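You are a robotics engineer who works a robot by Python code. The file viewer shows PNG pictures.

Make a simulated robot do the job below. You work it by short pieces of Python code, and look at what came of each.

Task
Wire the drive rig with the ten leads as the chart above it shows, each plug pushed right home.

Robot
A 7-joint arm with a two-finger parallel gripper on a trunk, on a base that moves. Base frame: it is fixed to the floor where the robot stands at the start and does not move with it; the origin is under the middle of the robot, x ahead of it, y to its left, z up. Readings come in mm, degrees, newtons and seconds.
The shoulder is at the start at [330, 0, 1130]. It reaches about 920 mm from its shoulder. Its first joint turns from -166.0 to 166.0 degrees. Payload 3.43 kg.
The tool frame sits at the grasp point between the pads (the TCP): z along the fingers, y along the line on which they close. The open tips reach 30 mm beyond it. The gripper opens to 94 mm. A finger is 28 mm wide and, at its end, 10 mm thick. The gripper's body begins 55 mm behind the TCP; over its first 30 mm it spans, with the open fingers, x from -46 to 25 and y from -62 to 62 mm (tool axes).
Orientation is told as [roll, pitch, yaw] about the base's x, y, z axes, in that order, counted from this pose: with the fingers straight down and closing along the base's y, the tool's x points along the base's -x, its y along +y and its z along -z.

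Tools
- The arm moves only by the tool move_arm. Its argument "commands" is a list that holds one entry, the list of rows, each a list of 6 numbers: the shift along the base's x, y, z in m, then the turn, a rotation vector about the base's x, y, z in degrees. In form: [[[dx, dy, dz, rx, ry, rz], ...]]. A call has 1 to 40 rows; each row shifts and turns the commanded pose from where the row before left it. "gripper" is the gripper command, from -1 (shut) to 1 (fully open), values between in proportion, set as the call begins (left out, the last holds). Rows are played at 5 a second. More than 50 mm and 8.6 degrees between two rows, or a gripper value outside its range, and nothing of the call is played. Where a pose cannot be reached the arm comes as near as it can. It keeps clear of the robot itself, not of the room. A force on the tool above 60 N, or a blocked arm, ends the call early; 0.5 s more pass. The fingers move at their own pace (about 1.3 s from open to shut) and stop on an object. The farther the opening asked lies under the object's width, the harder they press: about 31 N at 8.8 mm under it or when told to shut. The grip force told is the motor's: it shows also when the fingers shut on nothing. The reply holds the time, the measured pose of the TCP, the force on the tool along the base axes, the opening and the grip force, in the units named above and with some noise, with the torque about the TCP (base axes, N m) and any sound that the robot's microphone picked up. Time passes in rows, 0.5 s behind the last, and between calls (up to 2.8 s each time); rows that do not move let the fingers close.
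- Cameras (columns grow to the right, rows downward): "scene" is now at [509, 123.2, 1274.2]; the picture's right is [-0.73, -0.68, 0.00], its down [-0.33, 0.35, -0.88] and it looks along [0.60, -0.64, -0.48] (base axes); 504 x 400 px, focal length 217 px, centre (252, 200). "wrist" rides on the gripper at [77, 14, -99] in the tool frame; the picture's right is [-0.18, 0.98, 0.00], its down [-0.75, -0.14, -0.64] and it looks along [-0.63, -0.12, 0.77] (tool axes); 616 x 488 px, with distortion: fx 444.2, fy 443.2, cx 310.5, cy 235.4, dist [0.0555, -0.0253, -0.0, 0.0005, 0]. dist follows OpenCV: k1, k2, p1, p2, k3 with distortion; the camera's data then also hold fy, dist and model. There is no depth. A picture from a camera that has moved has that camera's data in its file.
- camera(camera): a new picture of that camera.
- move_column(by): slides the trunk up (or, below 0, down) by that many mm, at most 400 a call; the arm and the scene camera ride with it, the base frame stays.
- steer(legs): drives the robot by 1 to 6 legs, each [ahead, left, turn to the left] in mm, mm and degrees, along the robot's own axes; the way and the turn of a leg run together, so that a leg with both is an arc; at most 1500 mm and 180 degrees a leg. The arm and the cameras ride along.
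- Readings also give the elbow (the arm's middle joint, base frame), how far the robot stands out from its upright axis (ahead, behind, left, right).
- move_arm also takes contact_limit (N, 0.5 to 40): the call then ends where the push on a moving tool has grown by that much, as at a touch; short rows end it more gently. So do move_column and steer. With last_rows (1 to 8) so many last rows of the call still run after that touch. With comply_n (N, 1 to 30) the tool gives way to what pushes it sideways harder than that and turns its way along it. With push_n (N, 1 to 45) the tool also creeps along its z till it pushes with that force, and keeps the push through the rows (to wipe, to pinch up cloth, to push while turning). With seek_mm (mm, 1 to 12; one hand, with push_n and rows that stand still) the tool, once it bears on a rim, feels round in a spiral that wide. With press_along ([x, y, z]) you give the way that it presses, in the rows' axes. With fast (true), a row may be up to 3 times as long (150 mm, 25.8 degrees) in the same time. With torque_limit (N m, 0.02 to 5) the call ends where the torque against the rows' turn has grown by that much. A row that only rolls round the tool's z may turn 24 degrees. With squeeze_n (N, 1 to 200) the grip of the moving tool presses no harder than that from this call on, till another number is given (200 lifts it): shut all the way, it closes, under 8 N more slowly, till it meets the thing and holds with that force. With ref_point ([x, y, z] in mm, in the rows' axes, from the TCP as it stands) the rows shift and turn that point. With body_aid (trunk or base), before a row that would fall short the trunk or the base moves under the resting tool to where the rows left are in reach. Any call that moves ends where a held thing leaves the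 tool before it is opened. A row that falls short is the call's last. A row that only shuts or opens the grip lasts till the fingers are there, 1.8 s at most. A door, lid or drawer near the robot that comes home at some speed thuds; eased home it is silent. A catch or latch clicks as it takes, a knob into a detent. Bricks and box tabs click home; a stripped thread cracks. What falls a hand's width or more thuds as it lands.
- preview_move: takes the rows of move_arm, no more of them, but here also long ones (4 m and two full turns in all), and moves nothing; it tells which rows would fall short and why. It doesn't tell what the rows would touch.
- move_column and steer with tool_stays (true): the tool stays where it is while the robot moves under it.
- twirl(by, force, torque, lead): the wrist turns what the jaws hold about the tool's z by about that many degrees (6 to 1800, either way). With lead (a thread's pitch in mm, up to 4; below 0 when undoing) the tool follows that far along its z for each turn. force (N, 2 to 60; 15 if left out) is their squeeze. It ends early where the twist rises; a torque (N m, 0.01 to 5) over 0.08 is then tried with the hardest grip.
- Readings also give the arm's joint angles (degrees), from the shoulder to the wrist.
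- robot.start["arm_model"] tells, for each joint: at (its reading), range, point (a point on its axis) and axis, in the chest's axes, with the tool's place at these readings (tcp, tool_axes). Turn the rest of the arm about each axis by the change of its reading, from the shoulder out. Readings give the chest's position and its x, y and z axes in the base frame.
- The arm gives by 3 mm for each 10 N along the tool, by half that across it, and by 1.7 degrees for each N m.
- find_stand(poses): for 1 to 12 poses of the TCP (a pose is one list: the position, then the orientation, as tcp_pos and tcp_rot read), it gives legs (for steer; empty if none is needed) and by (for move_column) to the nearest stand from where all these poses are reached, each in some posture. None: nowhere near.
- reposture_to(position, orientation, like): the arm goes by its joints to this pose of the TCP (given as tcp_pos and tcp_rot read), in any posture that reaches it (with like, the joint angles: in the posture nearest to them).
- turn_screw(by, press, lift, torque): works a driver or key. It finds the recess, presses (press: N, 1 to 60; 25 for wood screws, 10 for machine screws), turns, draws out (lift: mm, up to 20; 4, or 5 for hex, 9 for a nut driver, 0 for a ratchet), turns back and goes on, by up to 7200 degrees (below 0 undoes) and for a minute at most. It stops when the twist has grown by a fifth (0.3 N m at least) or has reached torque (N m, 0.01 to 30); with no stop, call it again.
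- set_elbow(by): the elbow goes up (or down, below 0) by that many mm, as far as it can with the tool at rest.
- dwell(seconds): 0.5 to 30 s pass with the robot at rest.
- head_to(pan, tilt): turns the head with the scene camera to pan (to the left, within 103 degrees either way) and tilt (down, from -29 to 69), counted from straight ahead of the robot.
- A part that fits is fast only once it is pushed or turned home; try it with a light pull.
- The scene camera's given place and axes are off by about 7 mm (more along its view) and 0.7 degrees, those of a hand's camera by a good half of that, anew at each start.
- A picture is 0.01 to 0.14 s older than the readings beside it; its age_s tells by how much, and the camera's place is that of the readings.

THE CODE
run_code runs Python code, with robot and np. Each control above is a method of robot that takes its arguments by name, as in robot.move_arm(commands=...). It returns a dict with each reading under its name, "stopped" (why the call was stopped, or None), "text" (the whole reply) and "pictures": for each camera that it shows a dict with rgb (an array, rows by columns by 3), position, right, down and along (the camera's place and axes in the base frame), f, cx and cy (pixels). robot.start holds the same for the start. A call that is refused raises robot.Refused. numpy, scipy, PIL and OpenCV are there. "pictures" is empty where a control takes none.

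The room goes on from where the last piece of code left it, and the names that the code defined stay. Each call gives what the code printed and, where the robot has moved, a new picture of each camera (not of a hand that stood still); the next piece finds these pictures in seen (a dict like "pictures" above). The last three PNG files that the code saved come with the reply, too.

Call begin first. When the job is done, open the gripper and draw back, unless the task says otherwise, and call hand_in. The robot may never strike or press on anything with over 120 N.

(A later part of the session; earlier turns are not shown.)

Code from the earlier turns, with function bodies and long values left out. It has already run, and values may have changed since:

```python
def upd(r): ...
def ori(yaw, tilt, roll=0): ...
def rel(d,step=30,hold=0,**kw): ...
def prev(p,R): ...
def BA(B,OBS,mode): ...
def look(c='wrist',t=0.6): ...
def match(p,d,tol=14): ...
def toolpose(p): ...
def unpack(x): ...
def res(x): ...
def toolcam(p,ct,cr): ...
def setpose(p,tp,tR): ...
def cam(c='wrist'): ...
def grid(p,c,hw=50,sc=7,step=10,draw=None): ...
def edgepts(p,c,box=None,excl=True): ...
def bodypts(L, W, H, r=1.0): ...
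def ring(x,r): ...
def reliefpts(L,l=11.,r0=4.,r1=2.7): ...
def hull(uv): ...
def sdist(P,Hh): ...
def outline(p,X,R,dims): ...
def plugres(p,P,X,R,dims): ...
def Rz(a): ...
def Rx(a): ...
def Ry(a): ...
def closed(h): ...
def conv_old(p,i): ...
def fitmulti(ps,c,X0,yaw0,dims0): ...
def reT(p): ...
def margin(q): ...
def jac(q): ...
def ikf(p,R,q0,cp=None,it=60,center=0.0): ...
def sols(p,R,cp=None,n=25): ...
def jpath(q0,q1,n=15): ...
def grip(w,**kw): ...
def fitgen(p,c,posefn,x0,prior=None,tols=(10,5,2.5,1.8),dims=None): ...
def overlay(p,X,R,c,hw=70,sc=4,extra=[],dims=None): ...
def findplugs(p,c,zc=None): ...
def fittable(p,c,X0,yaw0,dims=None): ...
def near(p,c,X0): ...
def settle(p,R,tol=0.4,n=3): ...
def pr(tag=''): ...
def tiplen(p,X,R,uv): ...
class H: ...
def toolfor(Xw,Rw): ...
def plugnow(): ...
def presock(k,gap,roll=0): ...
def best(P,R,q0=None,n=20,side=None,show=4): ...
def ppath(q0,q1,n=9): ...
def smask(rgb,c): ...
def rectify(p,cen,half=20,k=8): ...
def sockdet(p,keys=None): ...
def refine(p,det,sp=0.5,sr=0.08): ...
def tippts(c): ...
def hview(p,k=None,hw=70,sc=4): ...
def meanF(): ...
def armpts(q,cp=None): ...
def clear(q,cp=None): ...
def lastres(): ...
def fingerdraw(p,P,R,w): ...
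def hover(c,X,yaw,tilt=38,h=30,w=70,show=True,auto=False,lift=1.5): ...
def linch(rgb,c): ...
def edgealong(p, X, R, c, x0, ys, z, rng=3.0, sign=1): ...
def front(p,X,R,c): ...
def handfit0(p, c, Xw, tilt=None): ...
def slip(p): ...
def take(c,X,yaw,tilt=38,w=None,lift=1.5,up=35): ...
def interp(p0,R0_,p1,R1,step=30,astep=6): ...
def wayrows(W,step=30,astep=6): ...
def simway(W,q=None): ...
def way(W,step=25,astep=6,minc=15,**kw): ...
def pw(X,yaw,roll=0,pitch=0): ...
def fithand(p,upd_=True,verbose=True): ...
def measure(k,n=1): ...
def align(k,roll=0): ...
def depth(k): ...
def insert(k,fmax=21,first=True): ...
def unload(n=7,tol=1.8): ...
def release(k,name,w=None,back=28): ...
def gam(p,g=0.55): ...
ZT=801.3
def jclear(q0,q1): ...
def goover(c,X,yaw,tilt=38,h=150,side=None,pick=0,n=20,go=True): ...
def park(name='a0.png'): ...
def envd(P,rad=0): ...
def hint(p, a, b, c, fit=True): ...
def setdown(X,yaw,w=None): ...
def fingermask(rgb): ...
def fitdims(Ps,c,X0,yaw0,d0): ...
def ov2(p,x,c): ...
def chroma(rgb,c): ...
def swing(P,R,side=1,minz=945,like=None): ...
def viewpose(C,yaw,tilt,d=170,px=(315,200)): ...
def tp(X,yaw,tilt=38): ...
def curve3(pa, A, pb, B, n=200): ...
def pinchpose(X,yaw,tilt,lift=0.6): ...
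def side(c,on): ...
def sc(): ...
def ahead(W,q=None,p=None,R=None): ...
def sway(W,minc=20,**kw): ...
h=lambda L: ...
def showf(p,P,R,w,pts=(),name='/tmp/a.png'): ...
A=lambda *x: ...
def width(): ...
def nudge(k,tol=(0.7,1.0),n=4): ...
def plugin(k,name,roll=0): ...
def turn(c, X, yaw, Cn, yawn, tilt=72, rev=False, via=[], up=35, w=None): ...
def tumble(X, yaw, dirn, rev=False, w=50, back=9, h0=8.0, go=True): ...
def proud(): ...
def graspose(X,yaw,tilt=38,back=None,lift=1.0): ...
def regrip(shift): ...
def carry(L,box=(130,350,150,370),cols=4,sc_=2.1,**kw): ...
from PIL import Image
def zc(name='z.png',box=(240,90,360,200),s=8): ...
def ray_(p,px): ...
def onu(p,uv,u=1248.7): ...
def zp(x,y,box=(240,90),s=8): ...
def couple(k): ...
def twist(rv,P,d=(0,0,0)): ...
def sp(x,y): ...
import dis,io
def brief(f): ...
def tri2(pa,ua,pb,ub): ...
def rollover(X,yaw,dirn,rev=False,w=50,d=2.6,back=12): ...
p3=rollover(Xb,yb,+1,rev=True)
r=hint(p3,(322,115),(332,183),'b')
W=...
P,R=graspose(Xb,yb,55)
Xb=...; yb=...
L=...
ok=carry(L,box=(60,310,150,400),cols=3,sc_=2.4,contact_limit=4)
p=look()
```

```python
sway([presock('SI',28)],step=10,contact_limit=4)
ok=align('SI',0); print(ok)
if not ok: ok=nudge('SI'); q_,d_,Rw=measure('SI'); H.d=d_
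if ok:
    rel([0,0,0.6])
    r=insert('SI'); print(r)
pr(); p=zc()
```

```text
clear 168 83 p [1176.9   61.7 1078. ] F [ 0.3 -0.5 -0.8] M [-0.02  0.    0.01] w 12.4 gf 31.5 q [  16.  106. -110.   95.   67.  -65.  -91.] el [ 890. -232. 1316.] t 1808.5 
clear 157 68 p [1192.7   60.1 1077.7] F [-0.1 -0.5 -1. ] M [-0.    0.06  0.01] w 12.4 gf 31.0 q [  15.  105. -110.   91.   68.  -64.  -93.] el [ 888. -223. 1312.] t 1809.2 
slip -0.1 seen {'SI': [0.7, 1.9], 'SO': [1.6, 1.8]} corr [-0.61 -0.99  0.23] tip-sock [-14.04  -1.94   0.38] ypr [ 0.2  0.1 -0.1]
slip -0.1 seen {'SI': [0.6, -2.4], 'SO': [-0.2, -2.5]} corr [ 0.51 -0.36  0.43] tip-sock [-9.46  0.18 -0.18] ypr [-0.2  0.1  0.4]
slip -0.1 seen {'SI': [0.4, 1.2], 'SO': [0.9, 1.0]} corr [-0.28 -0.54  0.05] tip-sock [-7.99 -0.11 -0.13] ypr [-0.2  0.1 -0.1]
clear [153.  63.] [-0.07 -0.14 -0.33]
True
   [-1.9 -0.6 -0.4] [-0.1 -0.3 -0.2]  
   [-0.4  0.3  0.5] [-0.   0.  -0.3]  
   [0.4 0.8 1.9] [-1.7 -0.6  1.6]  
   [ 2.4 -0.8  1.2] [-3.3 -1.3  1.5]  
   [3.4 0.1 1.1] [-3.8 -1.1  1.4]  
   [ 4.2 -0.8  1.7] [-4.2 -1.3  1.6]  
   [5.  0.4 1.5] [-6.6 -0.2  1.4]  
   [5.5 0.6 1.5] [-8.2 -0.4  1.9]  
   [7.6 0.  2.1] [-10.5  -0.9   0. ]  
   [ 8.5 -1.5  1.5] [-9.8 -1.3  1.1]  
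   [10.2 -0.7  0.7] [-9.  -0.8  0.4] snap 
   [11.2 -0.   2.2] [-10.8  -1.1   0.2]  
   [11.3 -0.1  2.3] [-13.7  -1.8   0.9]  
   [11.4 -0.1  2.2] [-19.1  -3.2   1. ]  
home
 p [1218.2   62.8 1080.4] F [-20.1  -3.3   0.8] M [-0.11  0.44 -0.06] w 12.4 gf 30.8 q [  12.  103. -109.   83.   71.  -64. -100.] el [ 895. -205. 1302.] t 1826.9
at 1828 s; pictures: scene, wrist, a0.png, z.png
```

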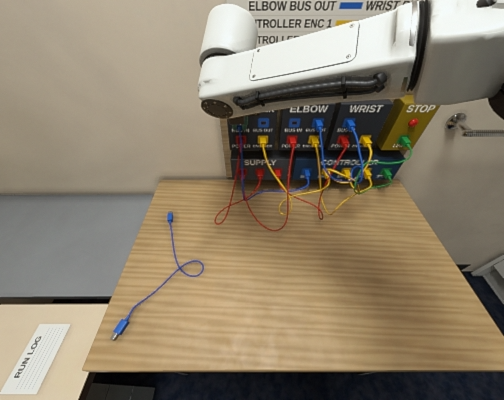

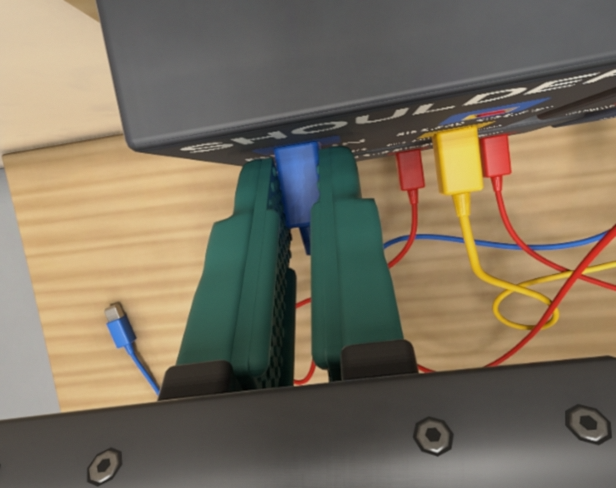

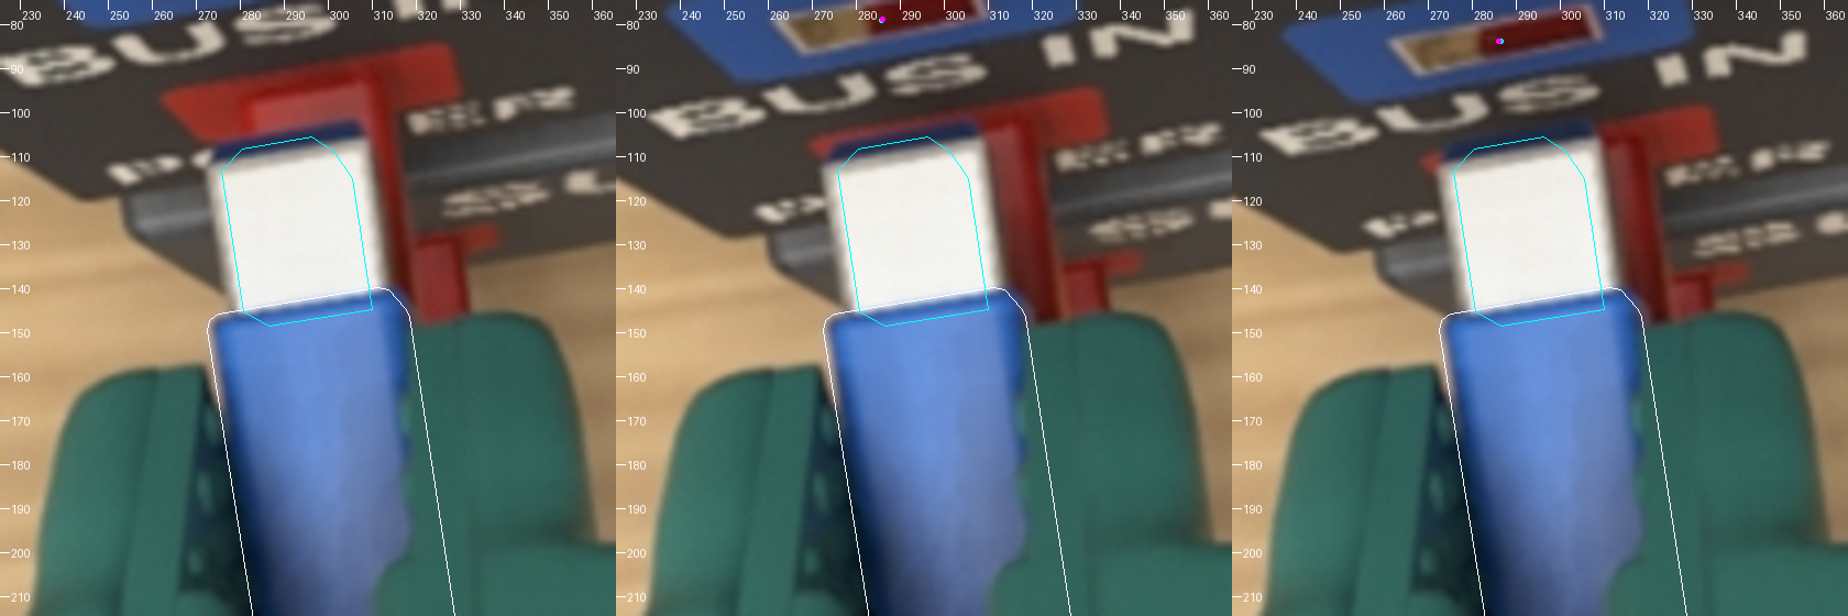

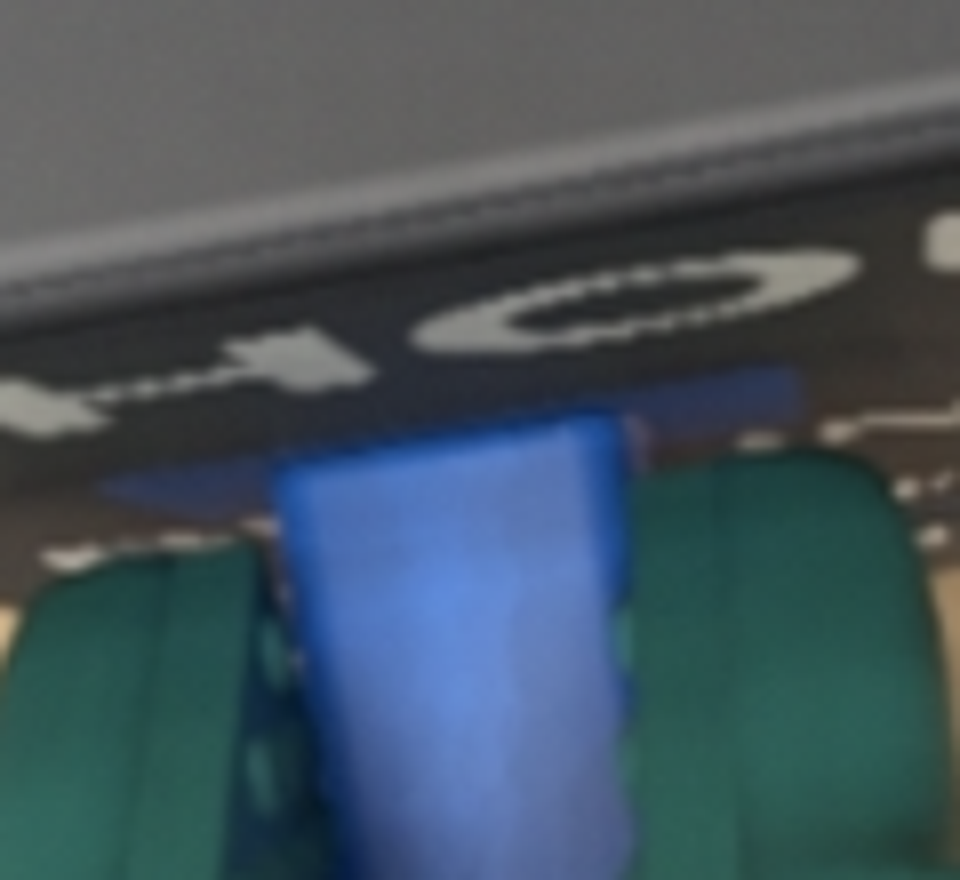

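```python
release('SI','B1')
rel([-50,0,35])
grip(60)
W=[(A(1060,120,1080),ori(0,70)),viewpose(A(860,280,ZT),-25,88,d=260)]
print(W[-1][0]); simway(W)
```

```text
unloaded [-1.6  0.3  0.6]
slip 0.05 seen {} corr [0. 0. 0.] tip-sock [12.05  0.3   1.53] ypr [-0.1  0.3 -0. ]
body front to plate 0.75
 p [1207.    62.7 1104.4] F [-0.2  0.6  0.7] M [-0.    0.03  0.03] w 24.5 gf 0.1 q [  13.  105. -108.   87.   71.  -64.  -97.] el [ 893. -215. 1320.] t 1836.8 
[915.96 245.54 924.74]
  sim [1060.  120. 1080.] [  12.  106. -102.  104.   82.  -76.  -85.] clear [213. 128.] err 0.0
  sim [916. 246. 925.] [  -7.   91. -107.   97.   87.  -74.  -49.] clear [126. 108.] err 0.0
   every row is in reach
at 1839 s; pictures: scene, wrist, a1.png
```

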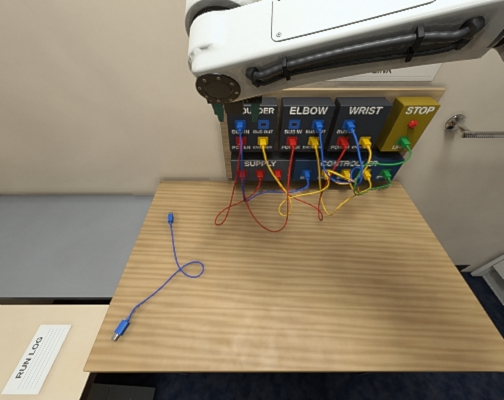

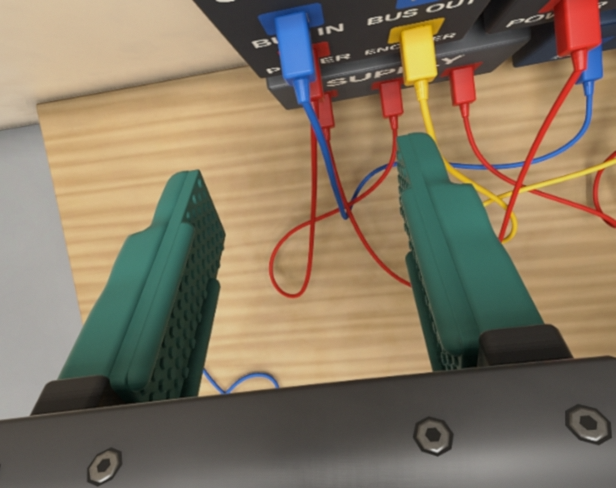

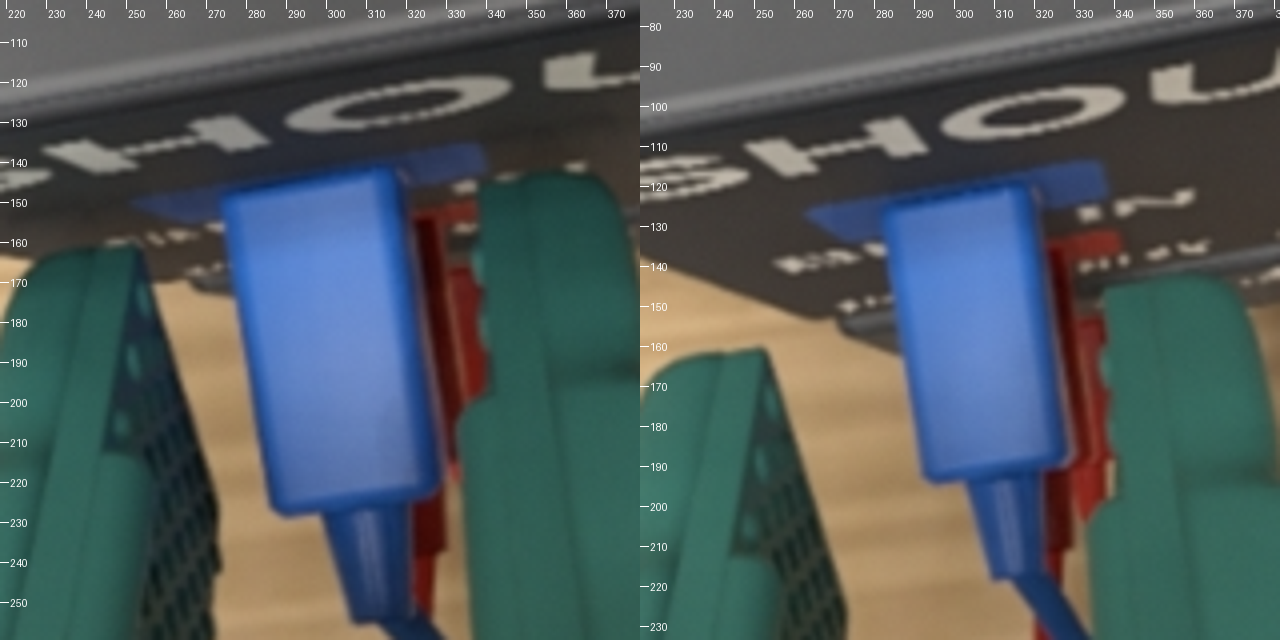

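```python
r=robot.head_to(pan=45,tilt=40); upd(r)
ps=cam('scene'); Image.fromarray(ps['rgb']).resize((1008,800),Image.BICUBIC).save('z1.png')
r=robot.head_to(pan=10,tilt=48); upd(r)
ok=sway(W,hold=1)
p=look()
Image.fromarray(p['rgb']).resize((1232,976),Image.BICUBIC).save('z.png')
```

```text
clear 231 139 p [1059.2  119.2 1081.1] F [ 0.6  0.5 -0.3] M [0.03 0.01 0.  ] w 59.8 gf 0.1 q [  12.  105. -100.  105.   81.  -77.  -85.] el [ 891. -206. 1316.] t 1843.4 
clear 122 104 p [916.1 247.8 923.1] F [-0.6 -0.4  0. ] M [-0.03  0.03 -0.03] w 59.8 gf 0.0 q [  -7.   89. -105.   96.   86.  -77.  -50.] el [ 891.  -81. 1208.] t 1845.9
at 1847 s; pictures: scene, wrist, z1.png, z.png
```

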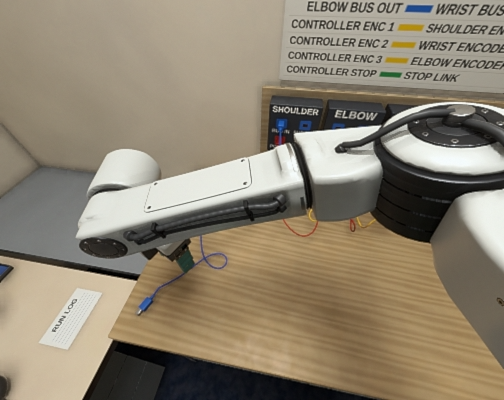

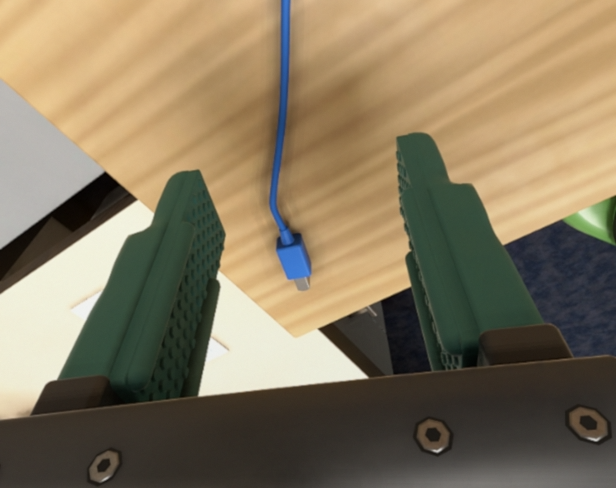

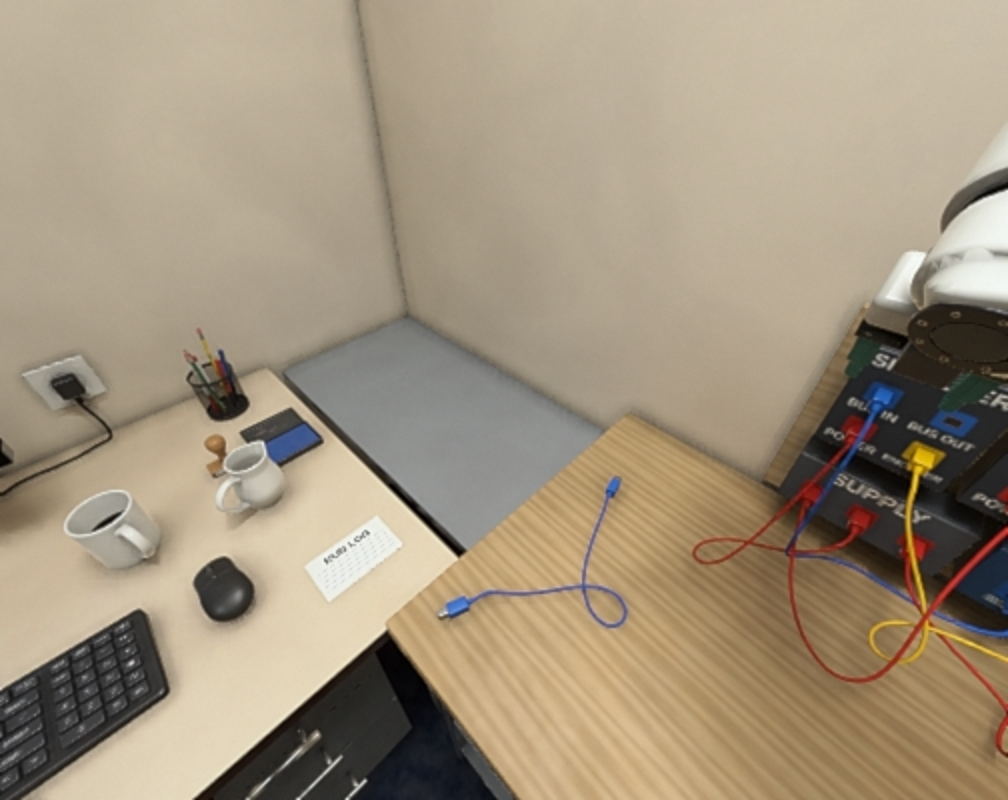

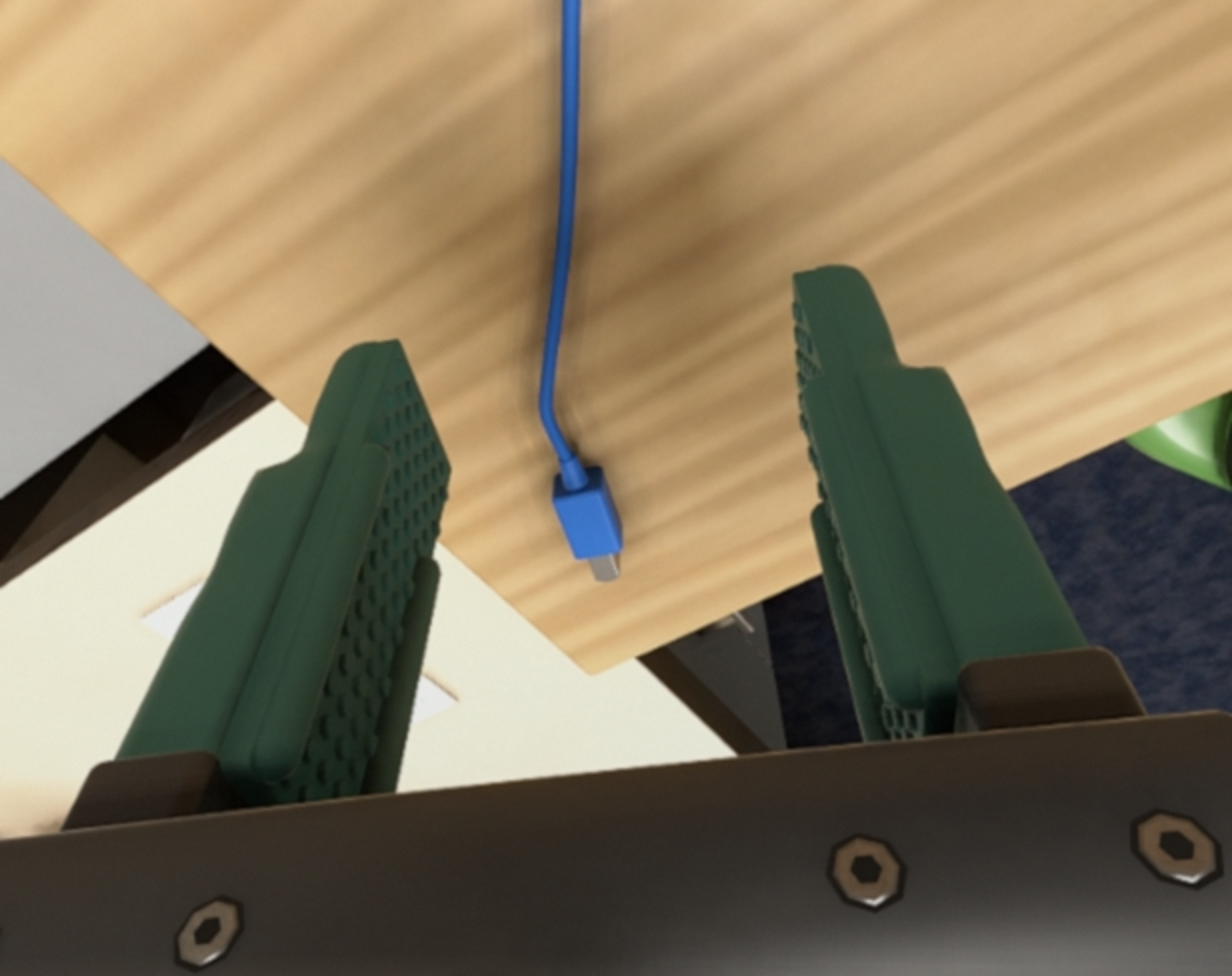

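```python
side('b',False)
r=hint(p,(288,240),(299,274),'b'); Xb,yb=r[0],r[1]
P=A(Xb[0],Xb[1],ZT+43)+Rz(yb)@A(-12,-20,0)
simway([(P+[0,0,30],ori(yb+180,90)),(P,ori(yb+180,90))])
```

```text
hint [827.4 316.  808. ] 157.5 28.2
fit [825.5 317.7 808. ] 157.0 0.97 141
  sim [844. 331. 874.] [ -21.   83. -106.   87.   84.  -74.  -47.] clear [40. 23.] err 0.0
  sim [844. 331. 844.] [ -22.   81. -107.   84.   82.  -72.  -47.] clear [41. 23.] err 0.0
   every row is in reach
at 1847 s; pictures: scene, wrist
```

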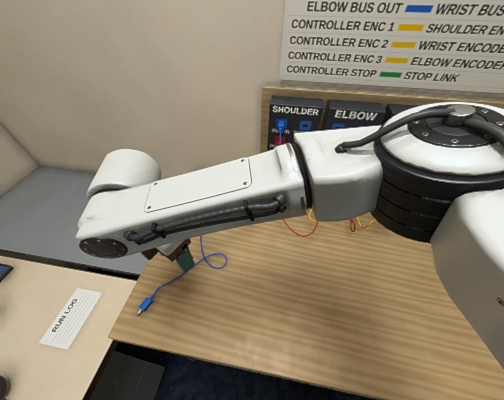

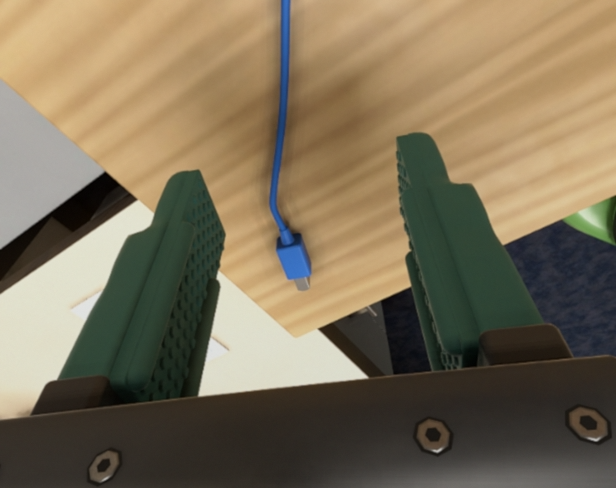

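```python
p3=rollover(Xb,yb,+1,rev=True,w=44)
```

```text
clear 43 26 p [842.5 328.1 876.2] F [0.4 0.  0.2] M [ 0.01 -0.01 -0.01] w 43.5 gf 0.1 q [ -20.   82. -105.   87.   82.  -74.  -46.] el [ 855.   -2. 1175.] t 1848.0 
clear 41 25 p [842.7 328.8 851.3] F [-0.2 -0.3 -0.4] M [-0.02 -0.02 -0.02] w 43.5 gf 0.1 q [ -22.   80. -107.   84.   82.  -73.  -47.] el [ 852.    1. 1164.] t 1848.7 
fit [824.2 317.4 808. ] 160.0 0.46 231
corr [-1.2  0.8 -2.6]
fit [824.1 317.8 808. ] 160.0 0.51 215
corr [-0.8  0.5  0.1]
touch p [842.1 330.5 843.8] F [ 0.5 -0.4  2.7] M [-0.03 -0.01  0.02] w 43.6 gf 0.7 q [ -22.   79. -107.   84.   81.  -72.  -50.] el [ 854.    6. 1157.] t 1854.2 STOP:stopped in row 9: the force on the tool changed by as much as was asked; the commanded pos
F [-0.3 -0.2  1.1]
F [-0.1 -0.3  1.3]
 p [838.  318.6 839.2] F [-0.3  0.1 -0.3] M [-0.03  0.03 -0.02] w 43.5 gf 0.1 q [ -20.   79. -108.   87.   80.  -72.  -48.] el [ 855.   -7. 1151.] t 1858.5 
 p [834.6 310.2 838.6] F [ 0.2  0.4 -0.2] M [-0.02  0.02  0.01] w 43.5 gf 0.1 q [ -19.   79. -108.   89.   79.  -72.  -47.] el [ 861.  -13. 1157.] t 1860.4
at 1863 s; pictures: scene, wrist, a.png
```

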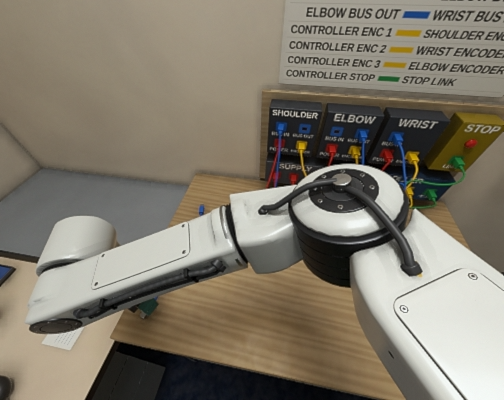

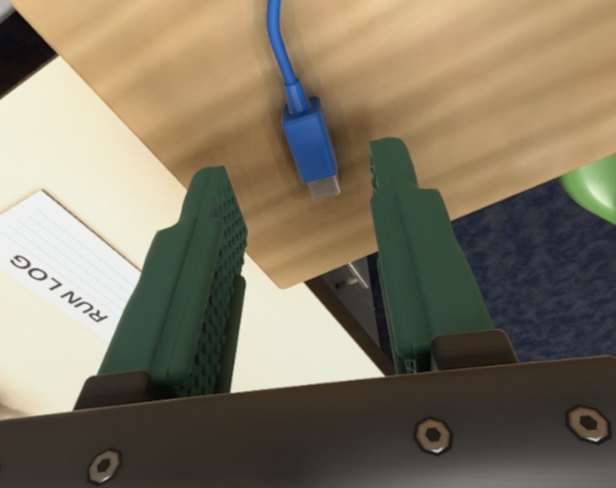

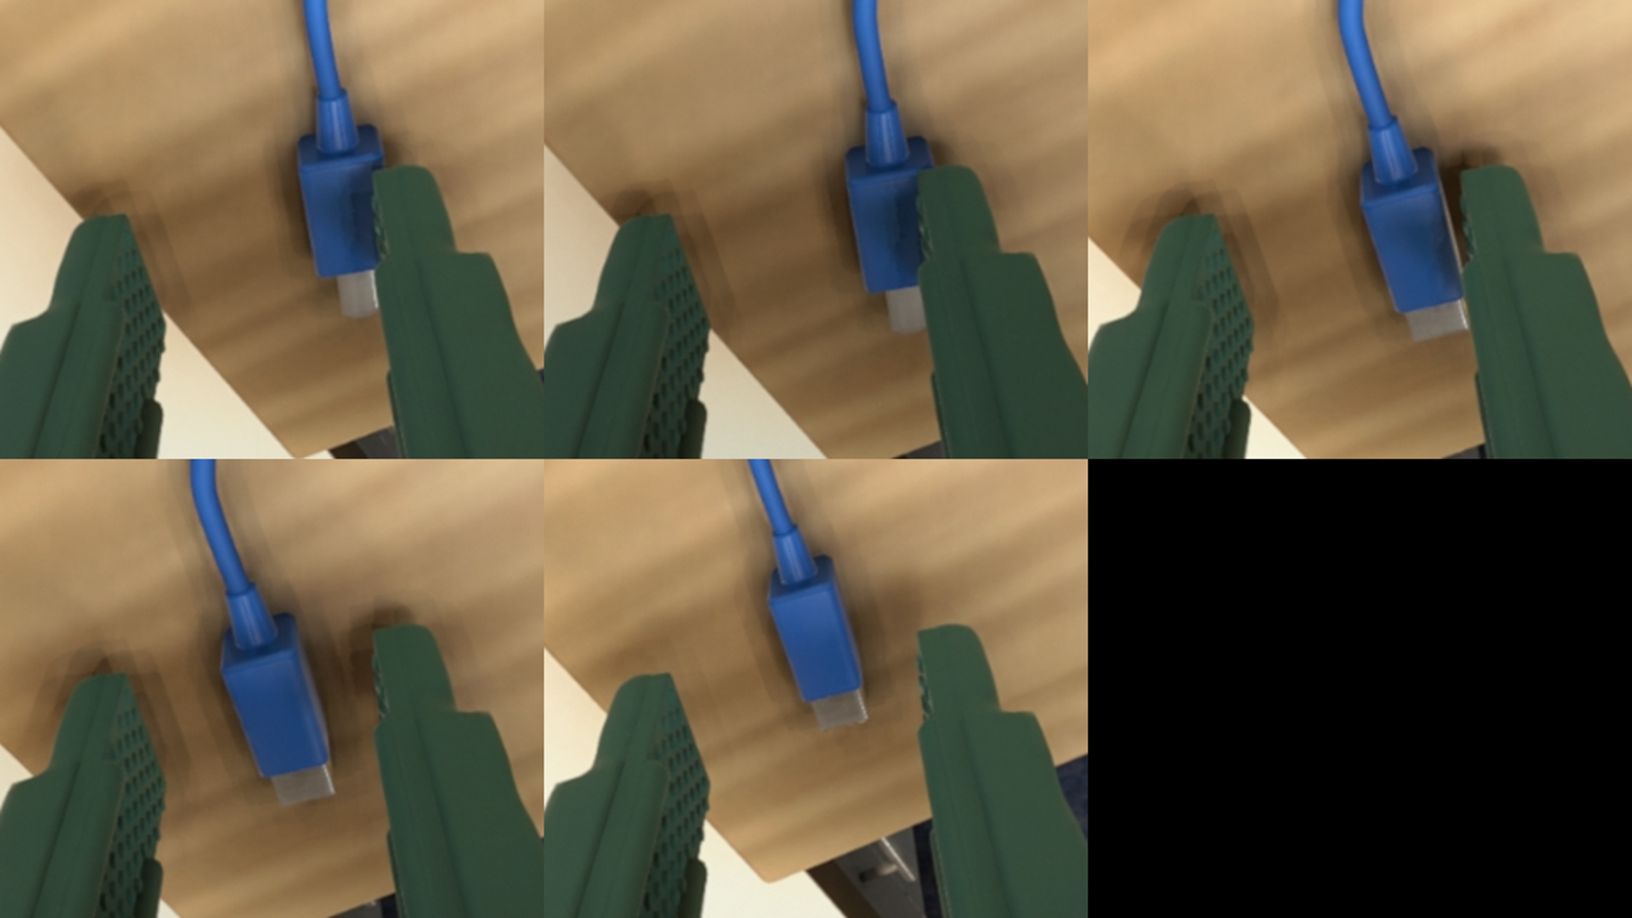

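```python
side('b',True)
r=hint(p3,(302,110),(319,176),'b'); Xb,yb=r[0],r[1]
P,R=graspose(Xb,yb,55)
W=[(A(850,270,925),ori(-20,90)),(A(850,265,925),ori(-85,90)),(A(850,270,920),ori(-145,82)),(A(845,290,900),ori(yb,66)),(P+[-5,0,45],R)]
simway(W+[(P,R)])
ok=sway(W)
if ok:
    Xb,yb=hover('b',Xb,yb,55,h=30,w=40,show=False)
    take('b',Xb,yb,55,w=22,up=25)
    print(proud(), width()); pr()
```

```text
hint [823.  308.2 808.9] 162.5 27.1
fit [822.7 308.2 808.9] 165.1 0.97 270
  sim [850. 270. 925.] [ -10.   86. -103.  102.   84.  -78.  -46.] clear [73. 60.] err 0.0
  sim [850. 265. 925.] [  -9.   84. -101.  103.   82.  -81.   19.] clear [99. 84.] err 0.0
  sim [850. 270. 920.] [-12.  82. -98.  95.  89. -86.  73.] clear [86. 76.] err 0.0
  sim [845. 290. 900.] [-10.  75. -92.  87.  97. -79. 110.] clear [86. 75.] err 0.0
  sim [848. 300. 879.] [-13.  70. -87.  75. 105. -80.  99.] clear [110.  73.] err 0.0
  sim [853. 300. 834.] [-15.  67. -88.  68. 103. -79.  94.] clear [101.  52.] err 0.0
   every row is in reach
clear 97 84 p [850.  272.2 924.8] F [ 0.  -0.4 -0.5] M [ 0.01 -0.03  0.  ] w 43.5 gf 0.1 q [ -10.   88. -104.  102.   84.  -77.  -46.] el [ 885.  -63. 1209.] t 1863.7 
clear 103 111 p [849.9 264.9 926.1] F [0.5 0.6 0.8] M [-0.01  0.01  0.01] w 43.5 gf 0.1 q [  -9.   85. -102.  103.   82.  -80.   19.] el [ 888.  -71. 1196.] t 1866.4 
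clear 86 76 p [849.9 268.7 920.9] F [-0.7 -1.3 -0.6] M [0.05 0.05 0.  ] w 43.5 gf 0.1 q [-12.  83. -99.  95.  90. -84.  72.] el [ 882.  -57. 1180.] t 1869.0 
clear 110 78 p [846.9 290.2 898. ] F [-0.7 -0.7  0.4] M [-0.03 -0.   -0.01] w 43.5 gf 0.1 q [-10.  75. -93.  86.  98. -78. 110.] el [ 878.  -65. 1141.] t 1871.2 
clear 109 71 p [847.3 300.7 880.1] F [-0.   0.1  0.7] M [-0.02 -0.02  0.03] w 43.5 gf 0.0 q [-12.  71. -88.  75. 105. -80.  99.] el [ 864.  -54. 1114.] t 1872.1 
plug [822.  309.6 808.9] 165.8 0.5 260
plug [822.4 308.8 808.9] 166.3 0.65 228
down p [851.6 303.1 832.5] F [0.1 0.3 0.1] M [ 0.02  0.01 -0.02] w 21.7 gf 0.0 q [-16.  67. -88.  66. 104. -79.  92.] el [ 849.  -36. 1093.] t 1877.9 
shut p [851.2 303.  832.8] F [0.3 0.3 0. ] M [ 0.04 -0.01  0.  ] w 12.7 gf 30.8 q [-16.  67. -88.  66. 104. -79.  92.] el [ 849.  -36. 1093.] t 1879.9 
in hand [10.29 -0.35 36.77] edge 93
slip 0.05 1.5724590925713715 12.7
 p [852.5 302.6 857.6] F [-0.2 -0.7 -0.6] M [ 0.01 -0.01  0.01] w 12.7 gf 31.4 q [-15.  69. -88.  70. 104. -80.  95.] el [ 855.  -42. 1104.] t 1881.6
at 1882 s; pictures: scene, wrist, a0.png
```

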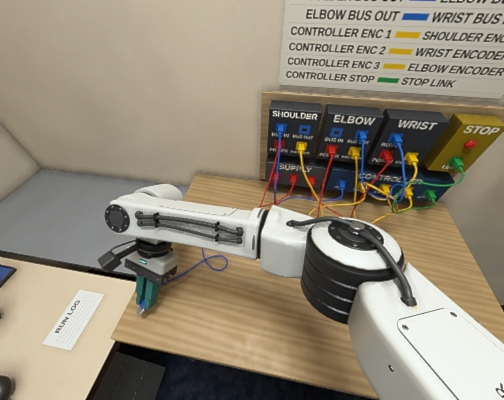

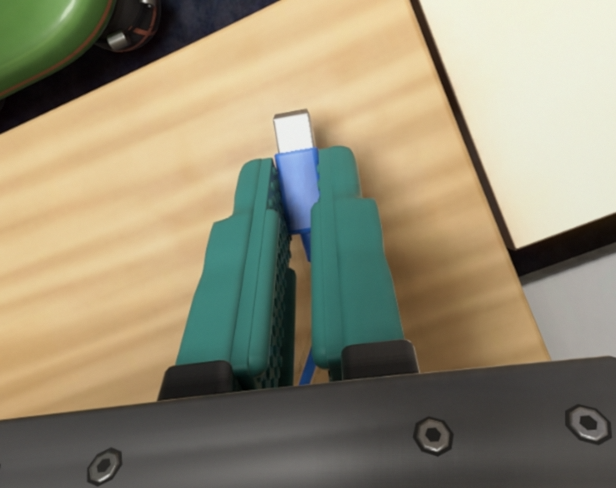

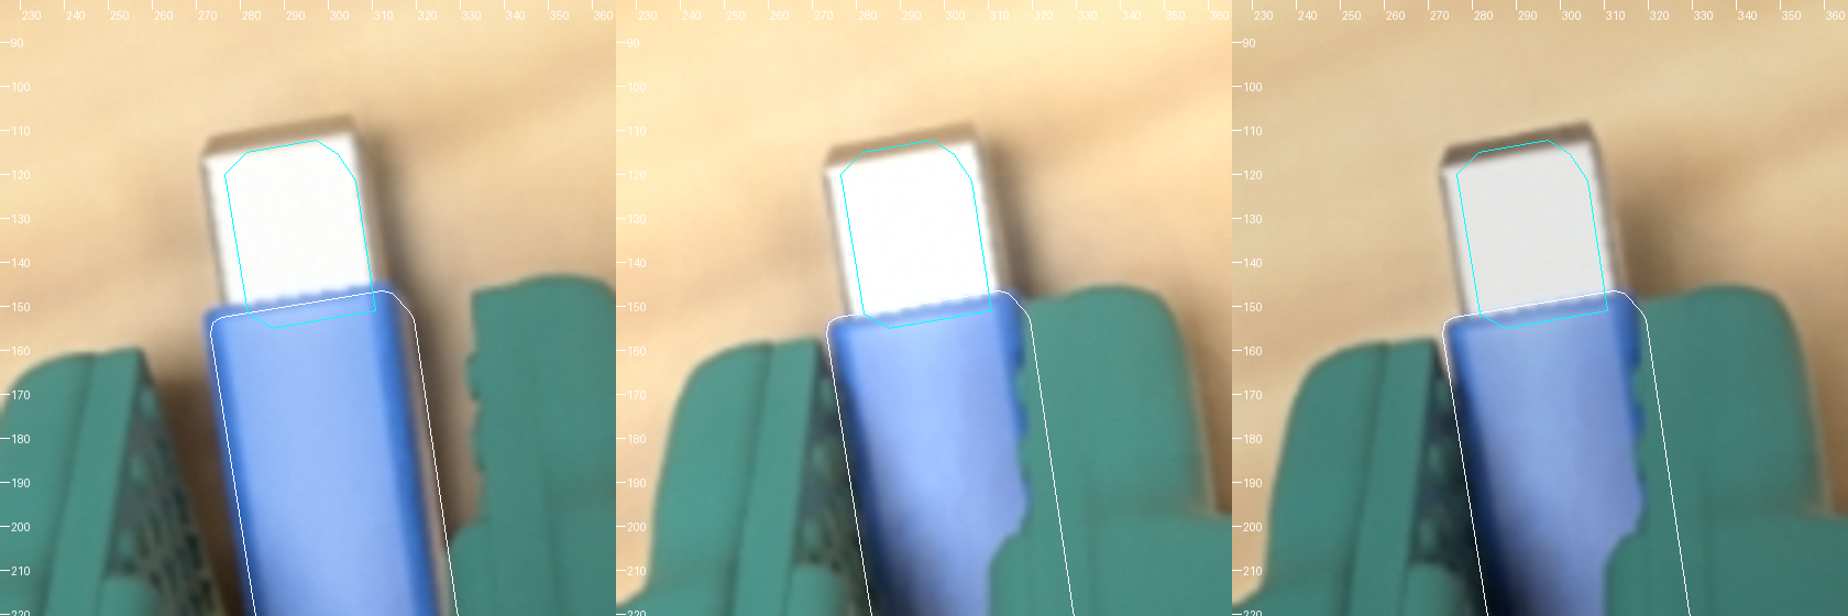

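```python
brief(regrip); brief(proud)
```

```text
regrip : H c =c; grip DIM c 1 9 + () look () =p; plugnow () None 2 =Xw, Rw; ZT DIM c 2 2 / + Xw 2 =; np degrees|self np arctan2|self Rw (1, 0) Rw (0, 0) () () =yw; fittable p, c Xw, yw () =X, yaw; =e, n; Rz yaw () [0] (1, 0, 0) @ =ex, X; Xw - ex @ =sl; print 'slid' round sl 1 () round yaw, yw - 1 () e, n () rel ex shift, sl - * 2 1 ('step', 'hold') () look () =p1; fittable p1, c X, yaw () =X, yaw; =e, n; grip 0 () rel [0] (0, 0, 0) 1 ('hold',) () look () =p2; handfit0 p2, c X () print 'proud' proud () width () () sheet p, p1 p2 [3] q [0] =q; hview q () ? =q; '/tmp/a.png' 3 False ('cols', 'rot') () =q; 

proud : H R None None [2] 0 [2] =ax; float H X A 13.5 0 ZTIP () - ax @ ()
at 1882 s; pictures: none, as the robot has not moved
```

```python
neg=[i.opname for i in dis.get_instructions(regrip) if 'UNARY' in i.opname]; print(neg)
rel([0,0,-20],8); rel([0,0,-4.7],1.5,contact_limit=3); pr()
regrip(2.0 if neg else -2.0)
```

```text
['UNARY_NEGATIVE']
 p [853.3 303.3 833. ] F [ 0.5 -0.2 -0.2] M [ 0.02  0.02 -0.01] w 12.7 gf 30.9 q [-16.  67. -88.  66. 103. -80.  92.] el [ 849.  -33. 1093.] t 1883.7 
slid 0.1 1.0 0.7020255625214012 246
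in hand [11.17 -0.35 38.24] edge 78
proud 3.1612530703873336 12.7
at 1888 s; pictures: scene, wrist, a.png
```

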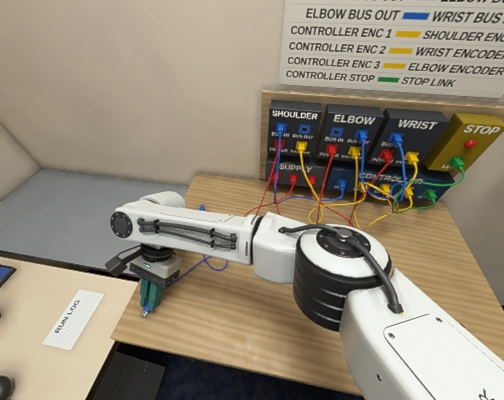

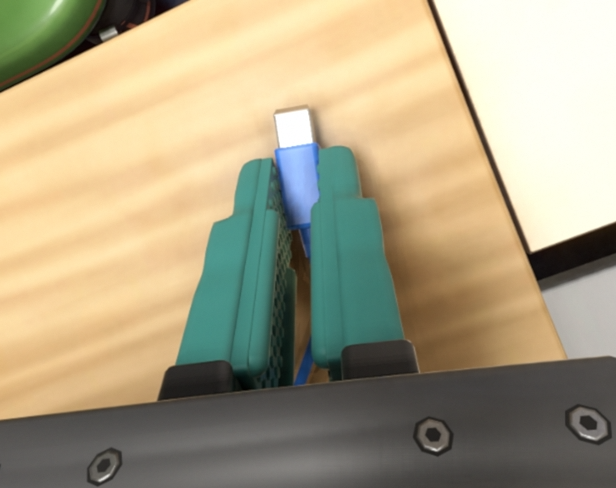

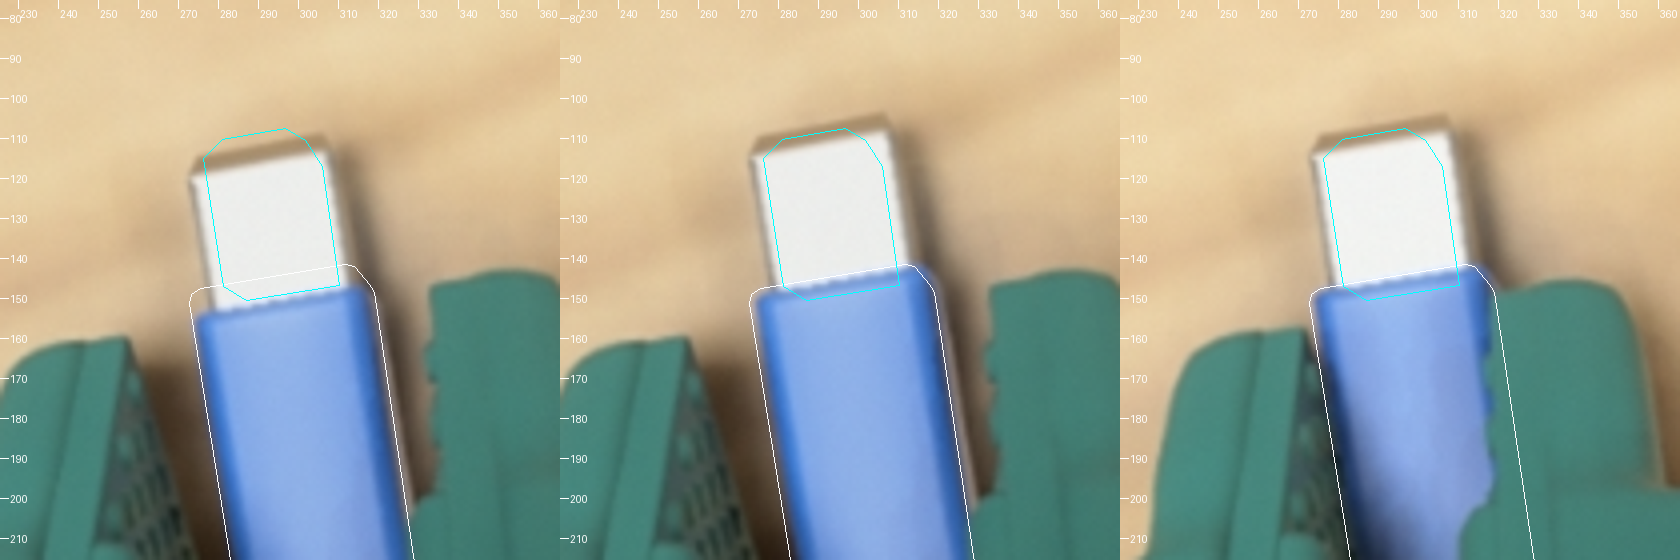

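```python
rel([0,0,25],10)
r=robot.head_to(pan=5,tilt=48); upd(r)
L=[(A(840,270,880),166),(A(880,170,930),195),(A(950,90,990),245),(A(1030,50,1040),300),(A(1110,20,1065),345),(A(1175,2,1060),360)]
simway([pw(*a) for a in L]+[presock('SO',13),presock('SO',-11.3)])
ok=carry(L,box=(80,380,90,390),cols=3,sc_=2.0,contact_limit=4)
print(ok); p=look(); print(fithand(p), width())
```

```text
sim [870. 263. 905.] [ -7.  72. -87.  79. 107. -83.  98.] clear [115.  83.] err 0.0
  sim [910. 178. 955.] [  -4.   80.  -89.   78.  113. -102.   71.] clear [149. 124.] err 0.0
  sim [ 963.  118. 1015.] [  -7.   96. -105.   80.  112. -110.   22.] clear [143. 166.] err 0.0
  sim [1014.   77. 1065.] [   4.  100. -102.  103.   84. -109.  -23.] clear [151. 165.] err 0.0
  sim [1080.   28. 1090.] [  23.   88.  -91.  114.   54. -100.  -75.] clear [214. 153.] err 0.0
  sim [1144.    2. 1085.] [  28.   85.  -89.  107.   51.  -86. -100.] clear [196. 112.] err 0.0
  sim [1193.    1. 1077.] [  24.   85.  -90.   95.   52.  -80. -105.] clear [155.  67.] err 0.0
  sim [1217.    1. 1077.] [  22.   86.  -90.   89.   53.  -78. -109.] clear [140.  44.] err 0.0
   every row is in reach
clear 144 109 p [872.8 262.7 904.9] F [ 0.1 -0.2 -0.7] M [ 0.01  0.01 -0.01] w 12.7 gf 31.6 q [ -6.  73. -88.  80. 107. -83.  98.] el [ 877.  -91. 1125.] t 1893.1 
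clear 167 170 p [909.4 176.8 955.7] F [ 0.8 -0.4 -0.8] M [ 0.    0.   -0.04] w 12.7 gf 31.4 q [  -3.   78.  -87.   79.  111. -104.   72.] el [ 891. -107. 1160.] t 1897.7 
clear 146 168 p [ 961.   118.8 1014.9] F [-0.4  0.1  0.5] M [ 0.01 -0.02 -0.04] w 12.7 gf 30.7 q [  -9.  102. -112.   80.  118. -104.   19.] el [ 886.  -76. 1295.] t 1902.2 
clear 202 166 p [1013.9   78.3 1063.6] F [-0.2  0.2 -1. ] M [ 0.   -0.01 -0.04] w 12.7 gf 30.9 q [   1.  110. -113.  103.   92.  -97.  -22.] el [ 883. -133. 1349.] t 1906.0 
clear 247 151 p [1079.3   27.  1088.9] F [ 0.4 -0.1 -0.7] M [ 0.    0.   -0.02] w 12.7 gf 31.5 q [  21.  109. -107.  116.   66.  -80.  -64.] el [ 876. -264. 1343.] t 1910.0 
clear 197 110 p [1144.2    0.1 1085. ] F [-1.2  0.5 -1.3] M [-0.01  0.02  0.02] w 12.7 gf 30.8 q [  27.  106. -108.  108.   62.  -66.  -87.] el [ 867. -298. 1328.] t 1913.7 
True
slip -0.1 -0.1 12.7
at 1914 s; pictures: scene, wrist, a.png
```

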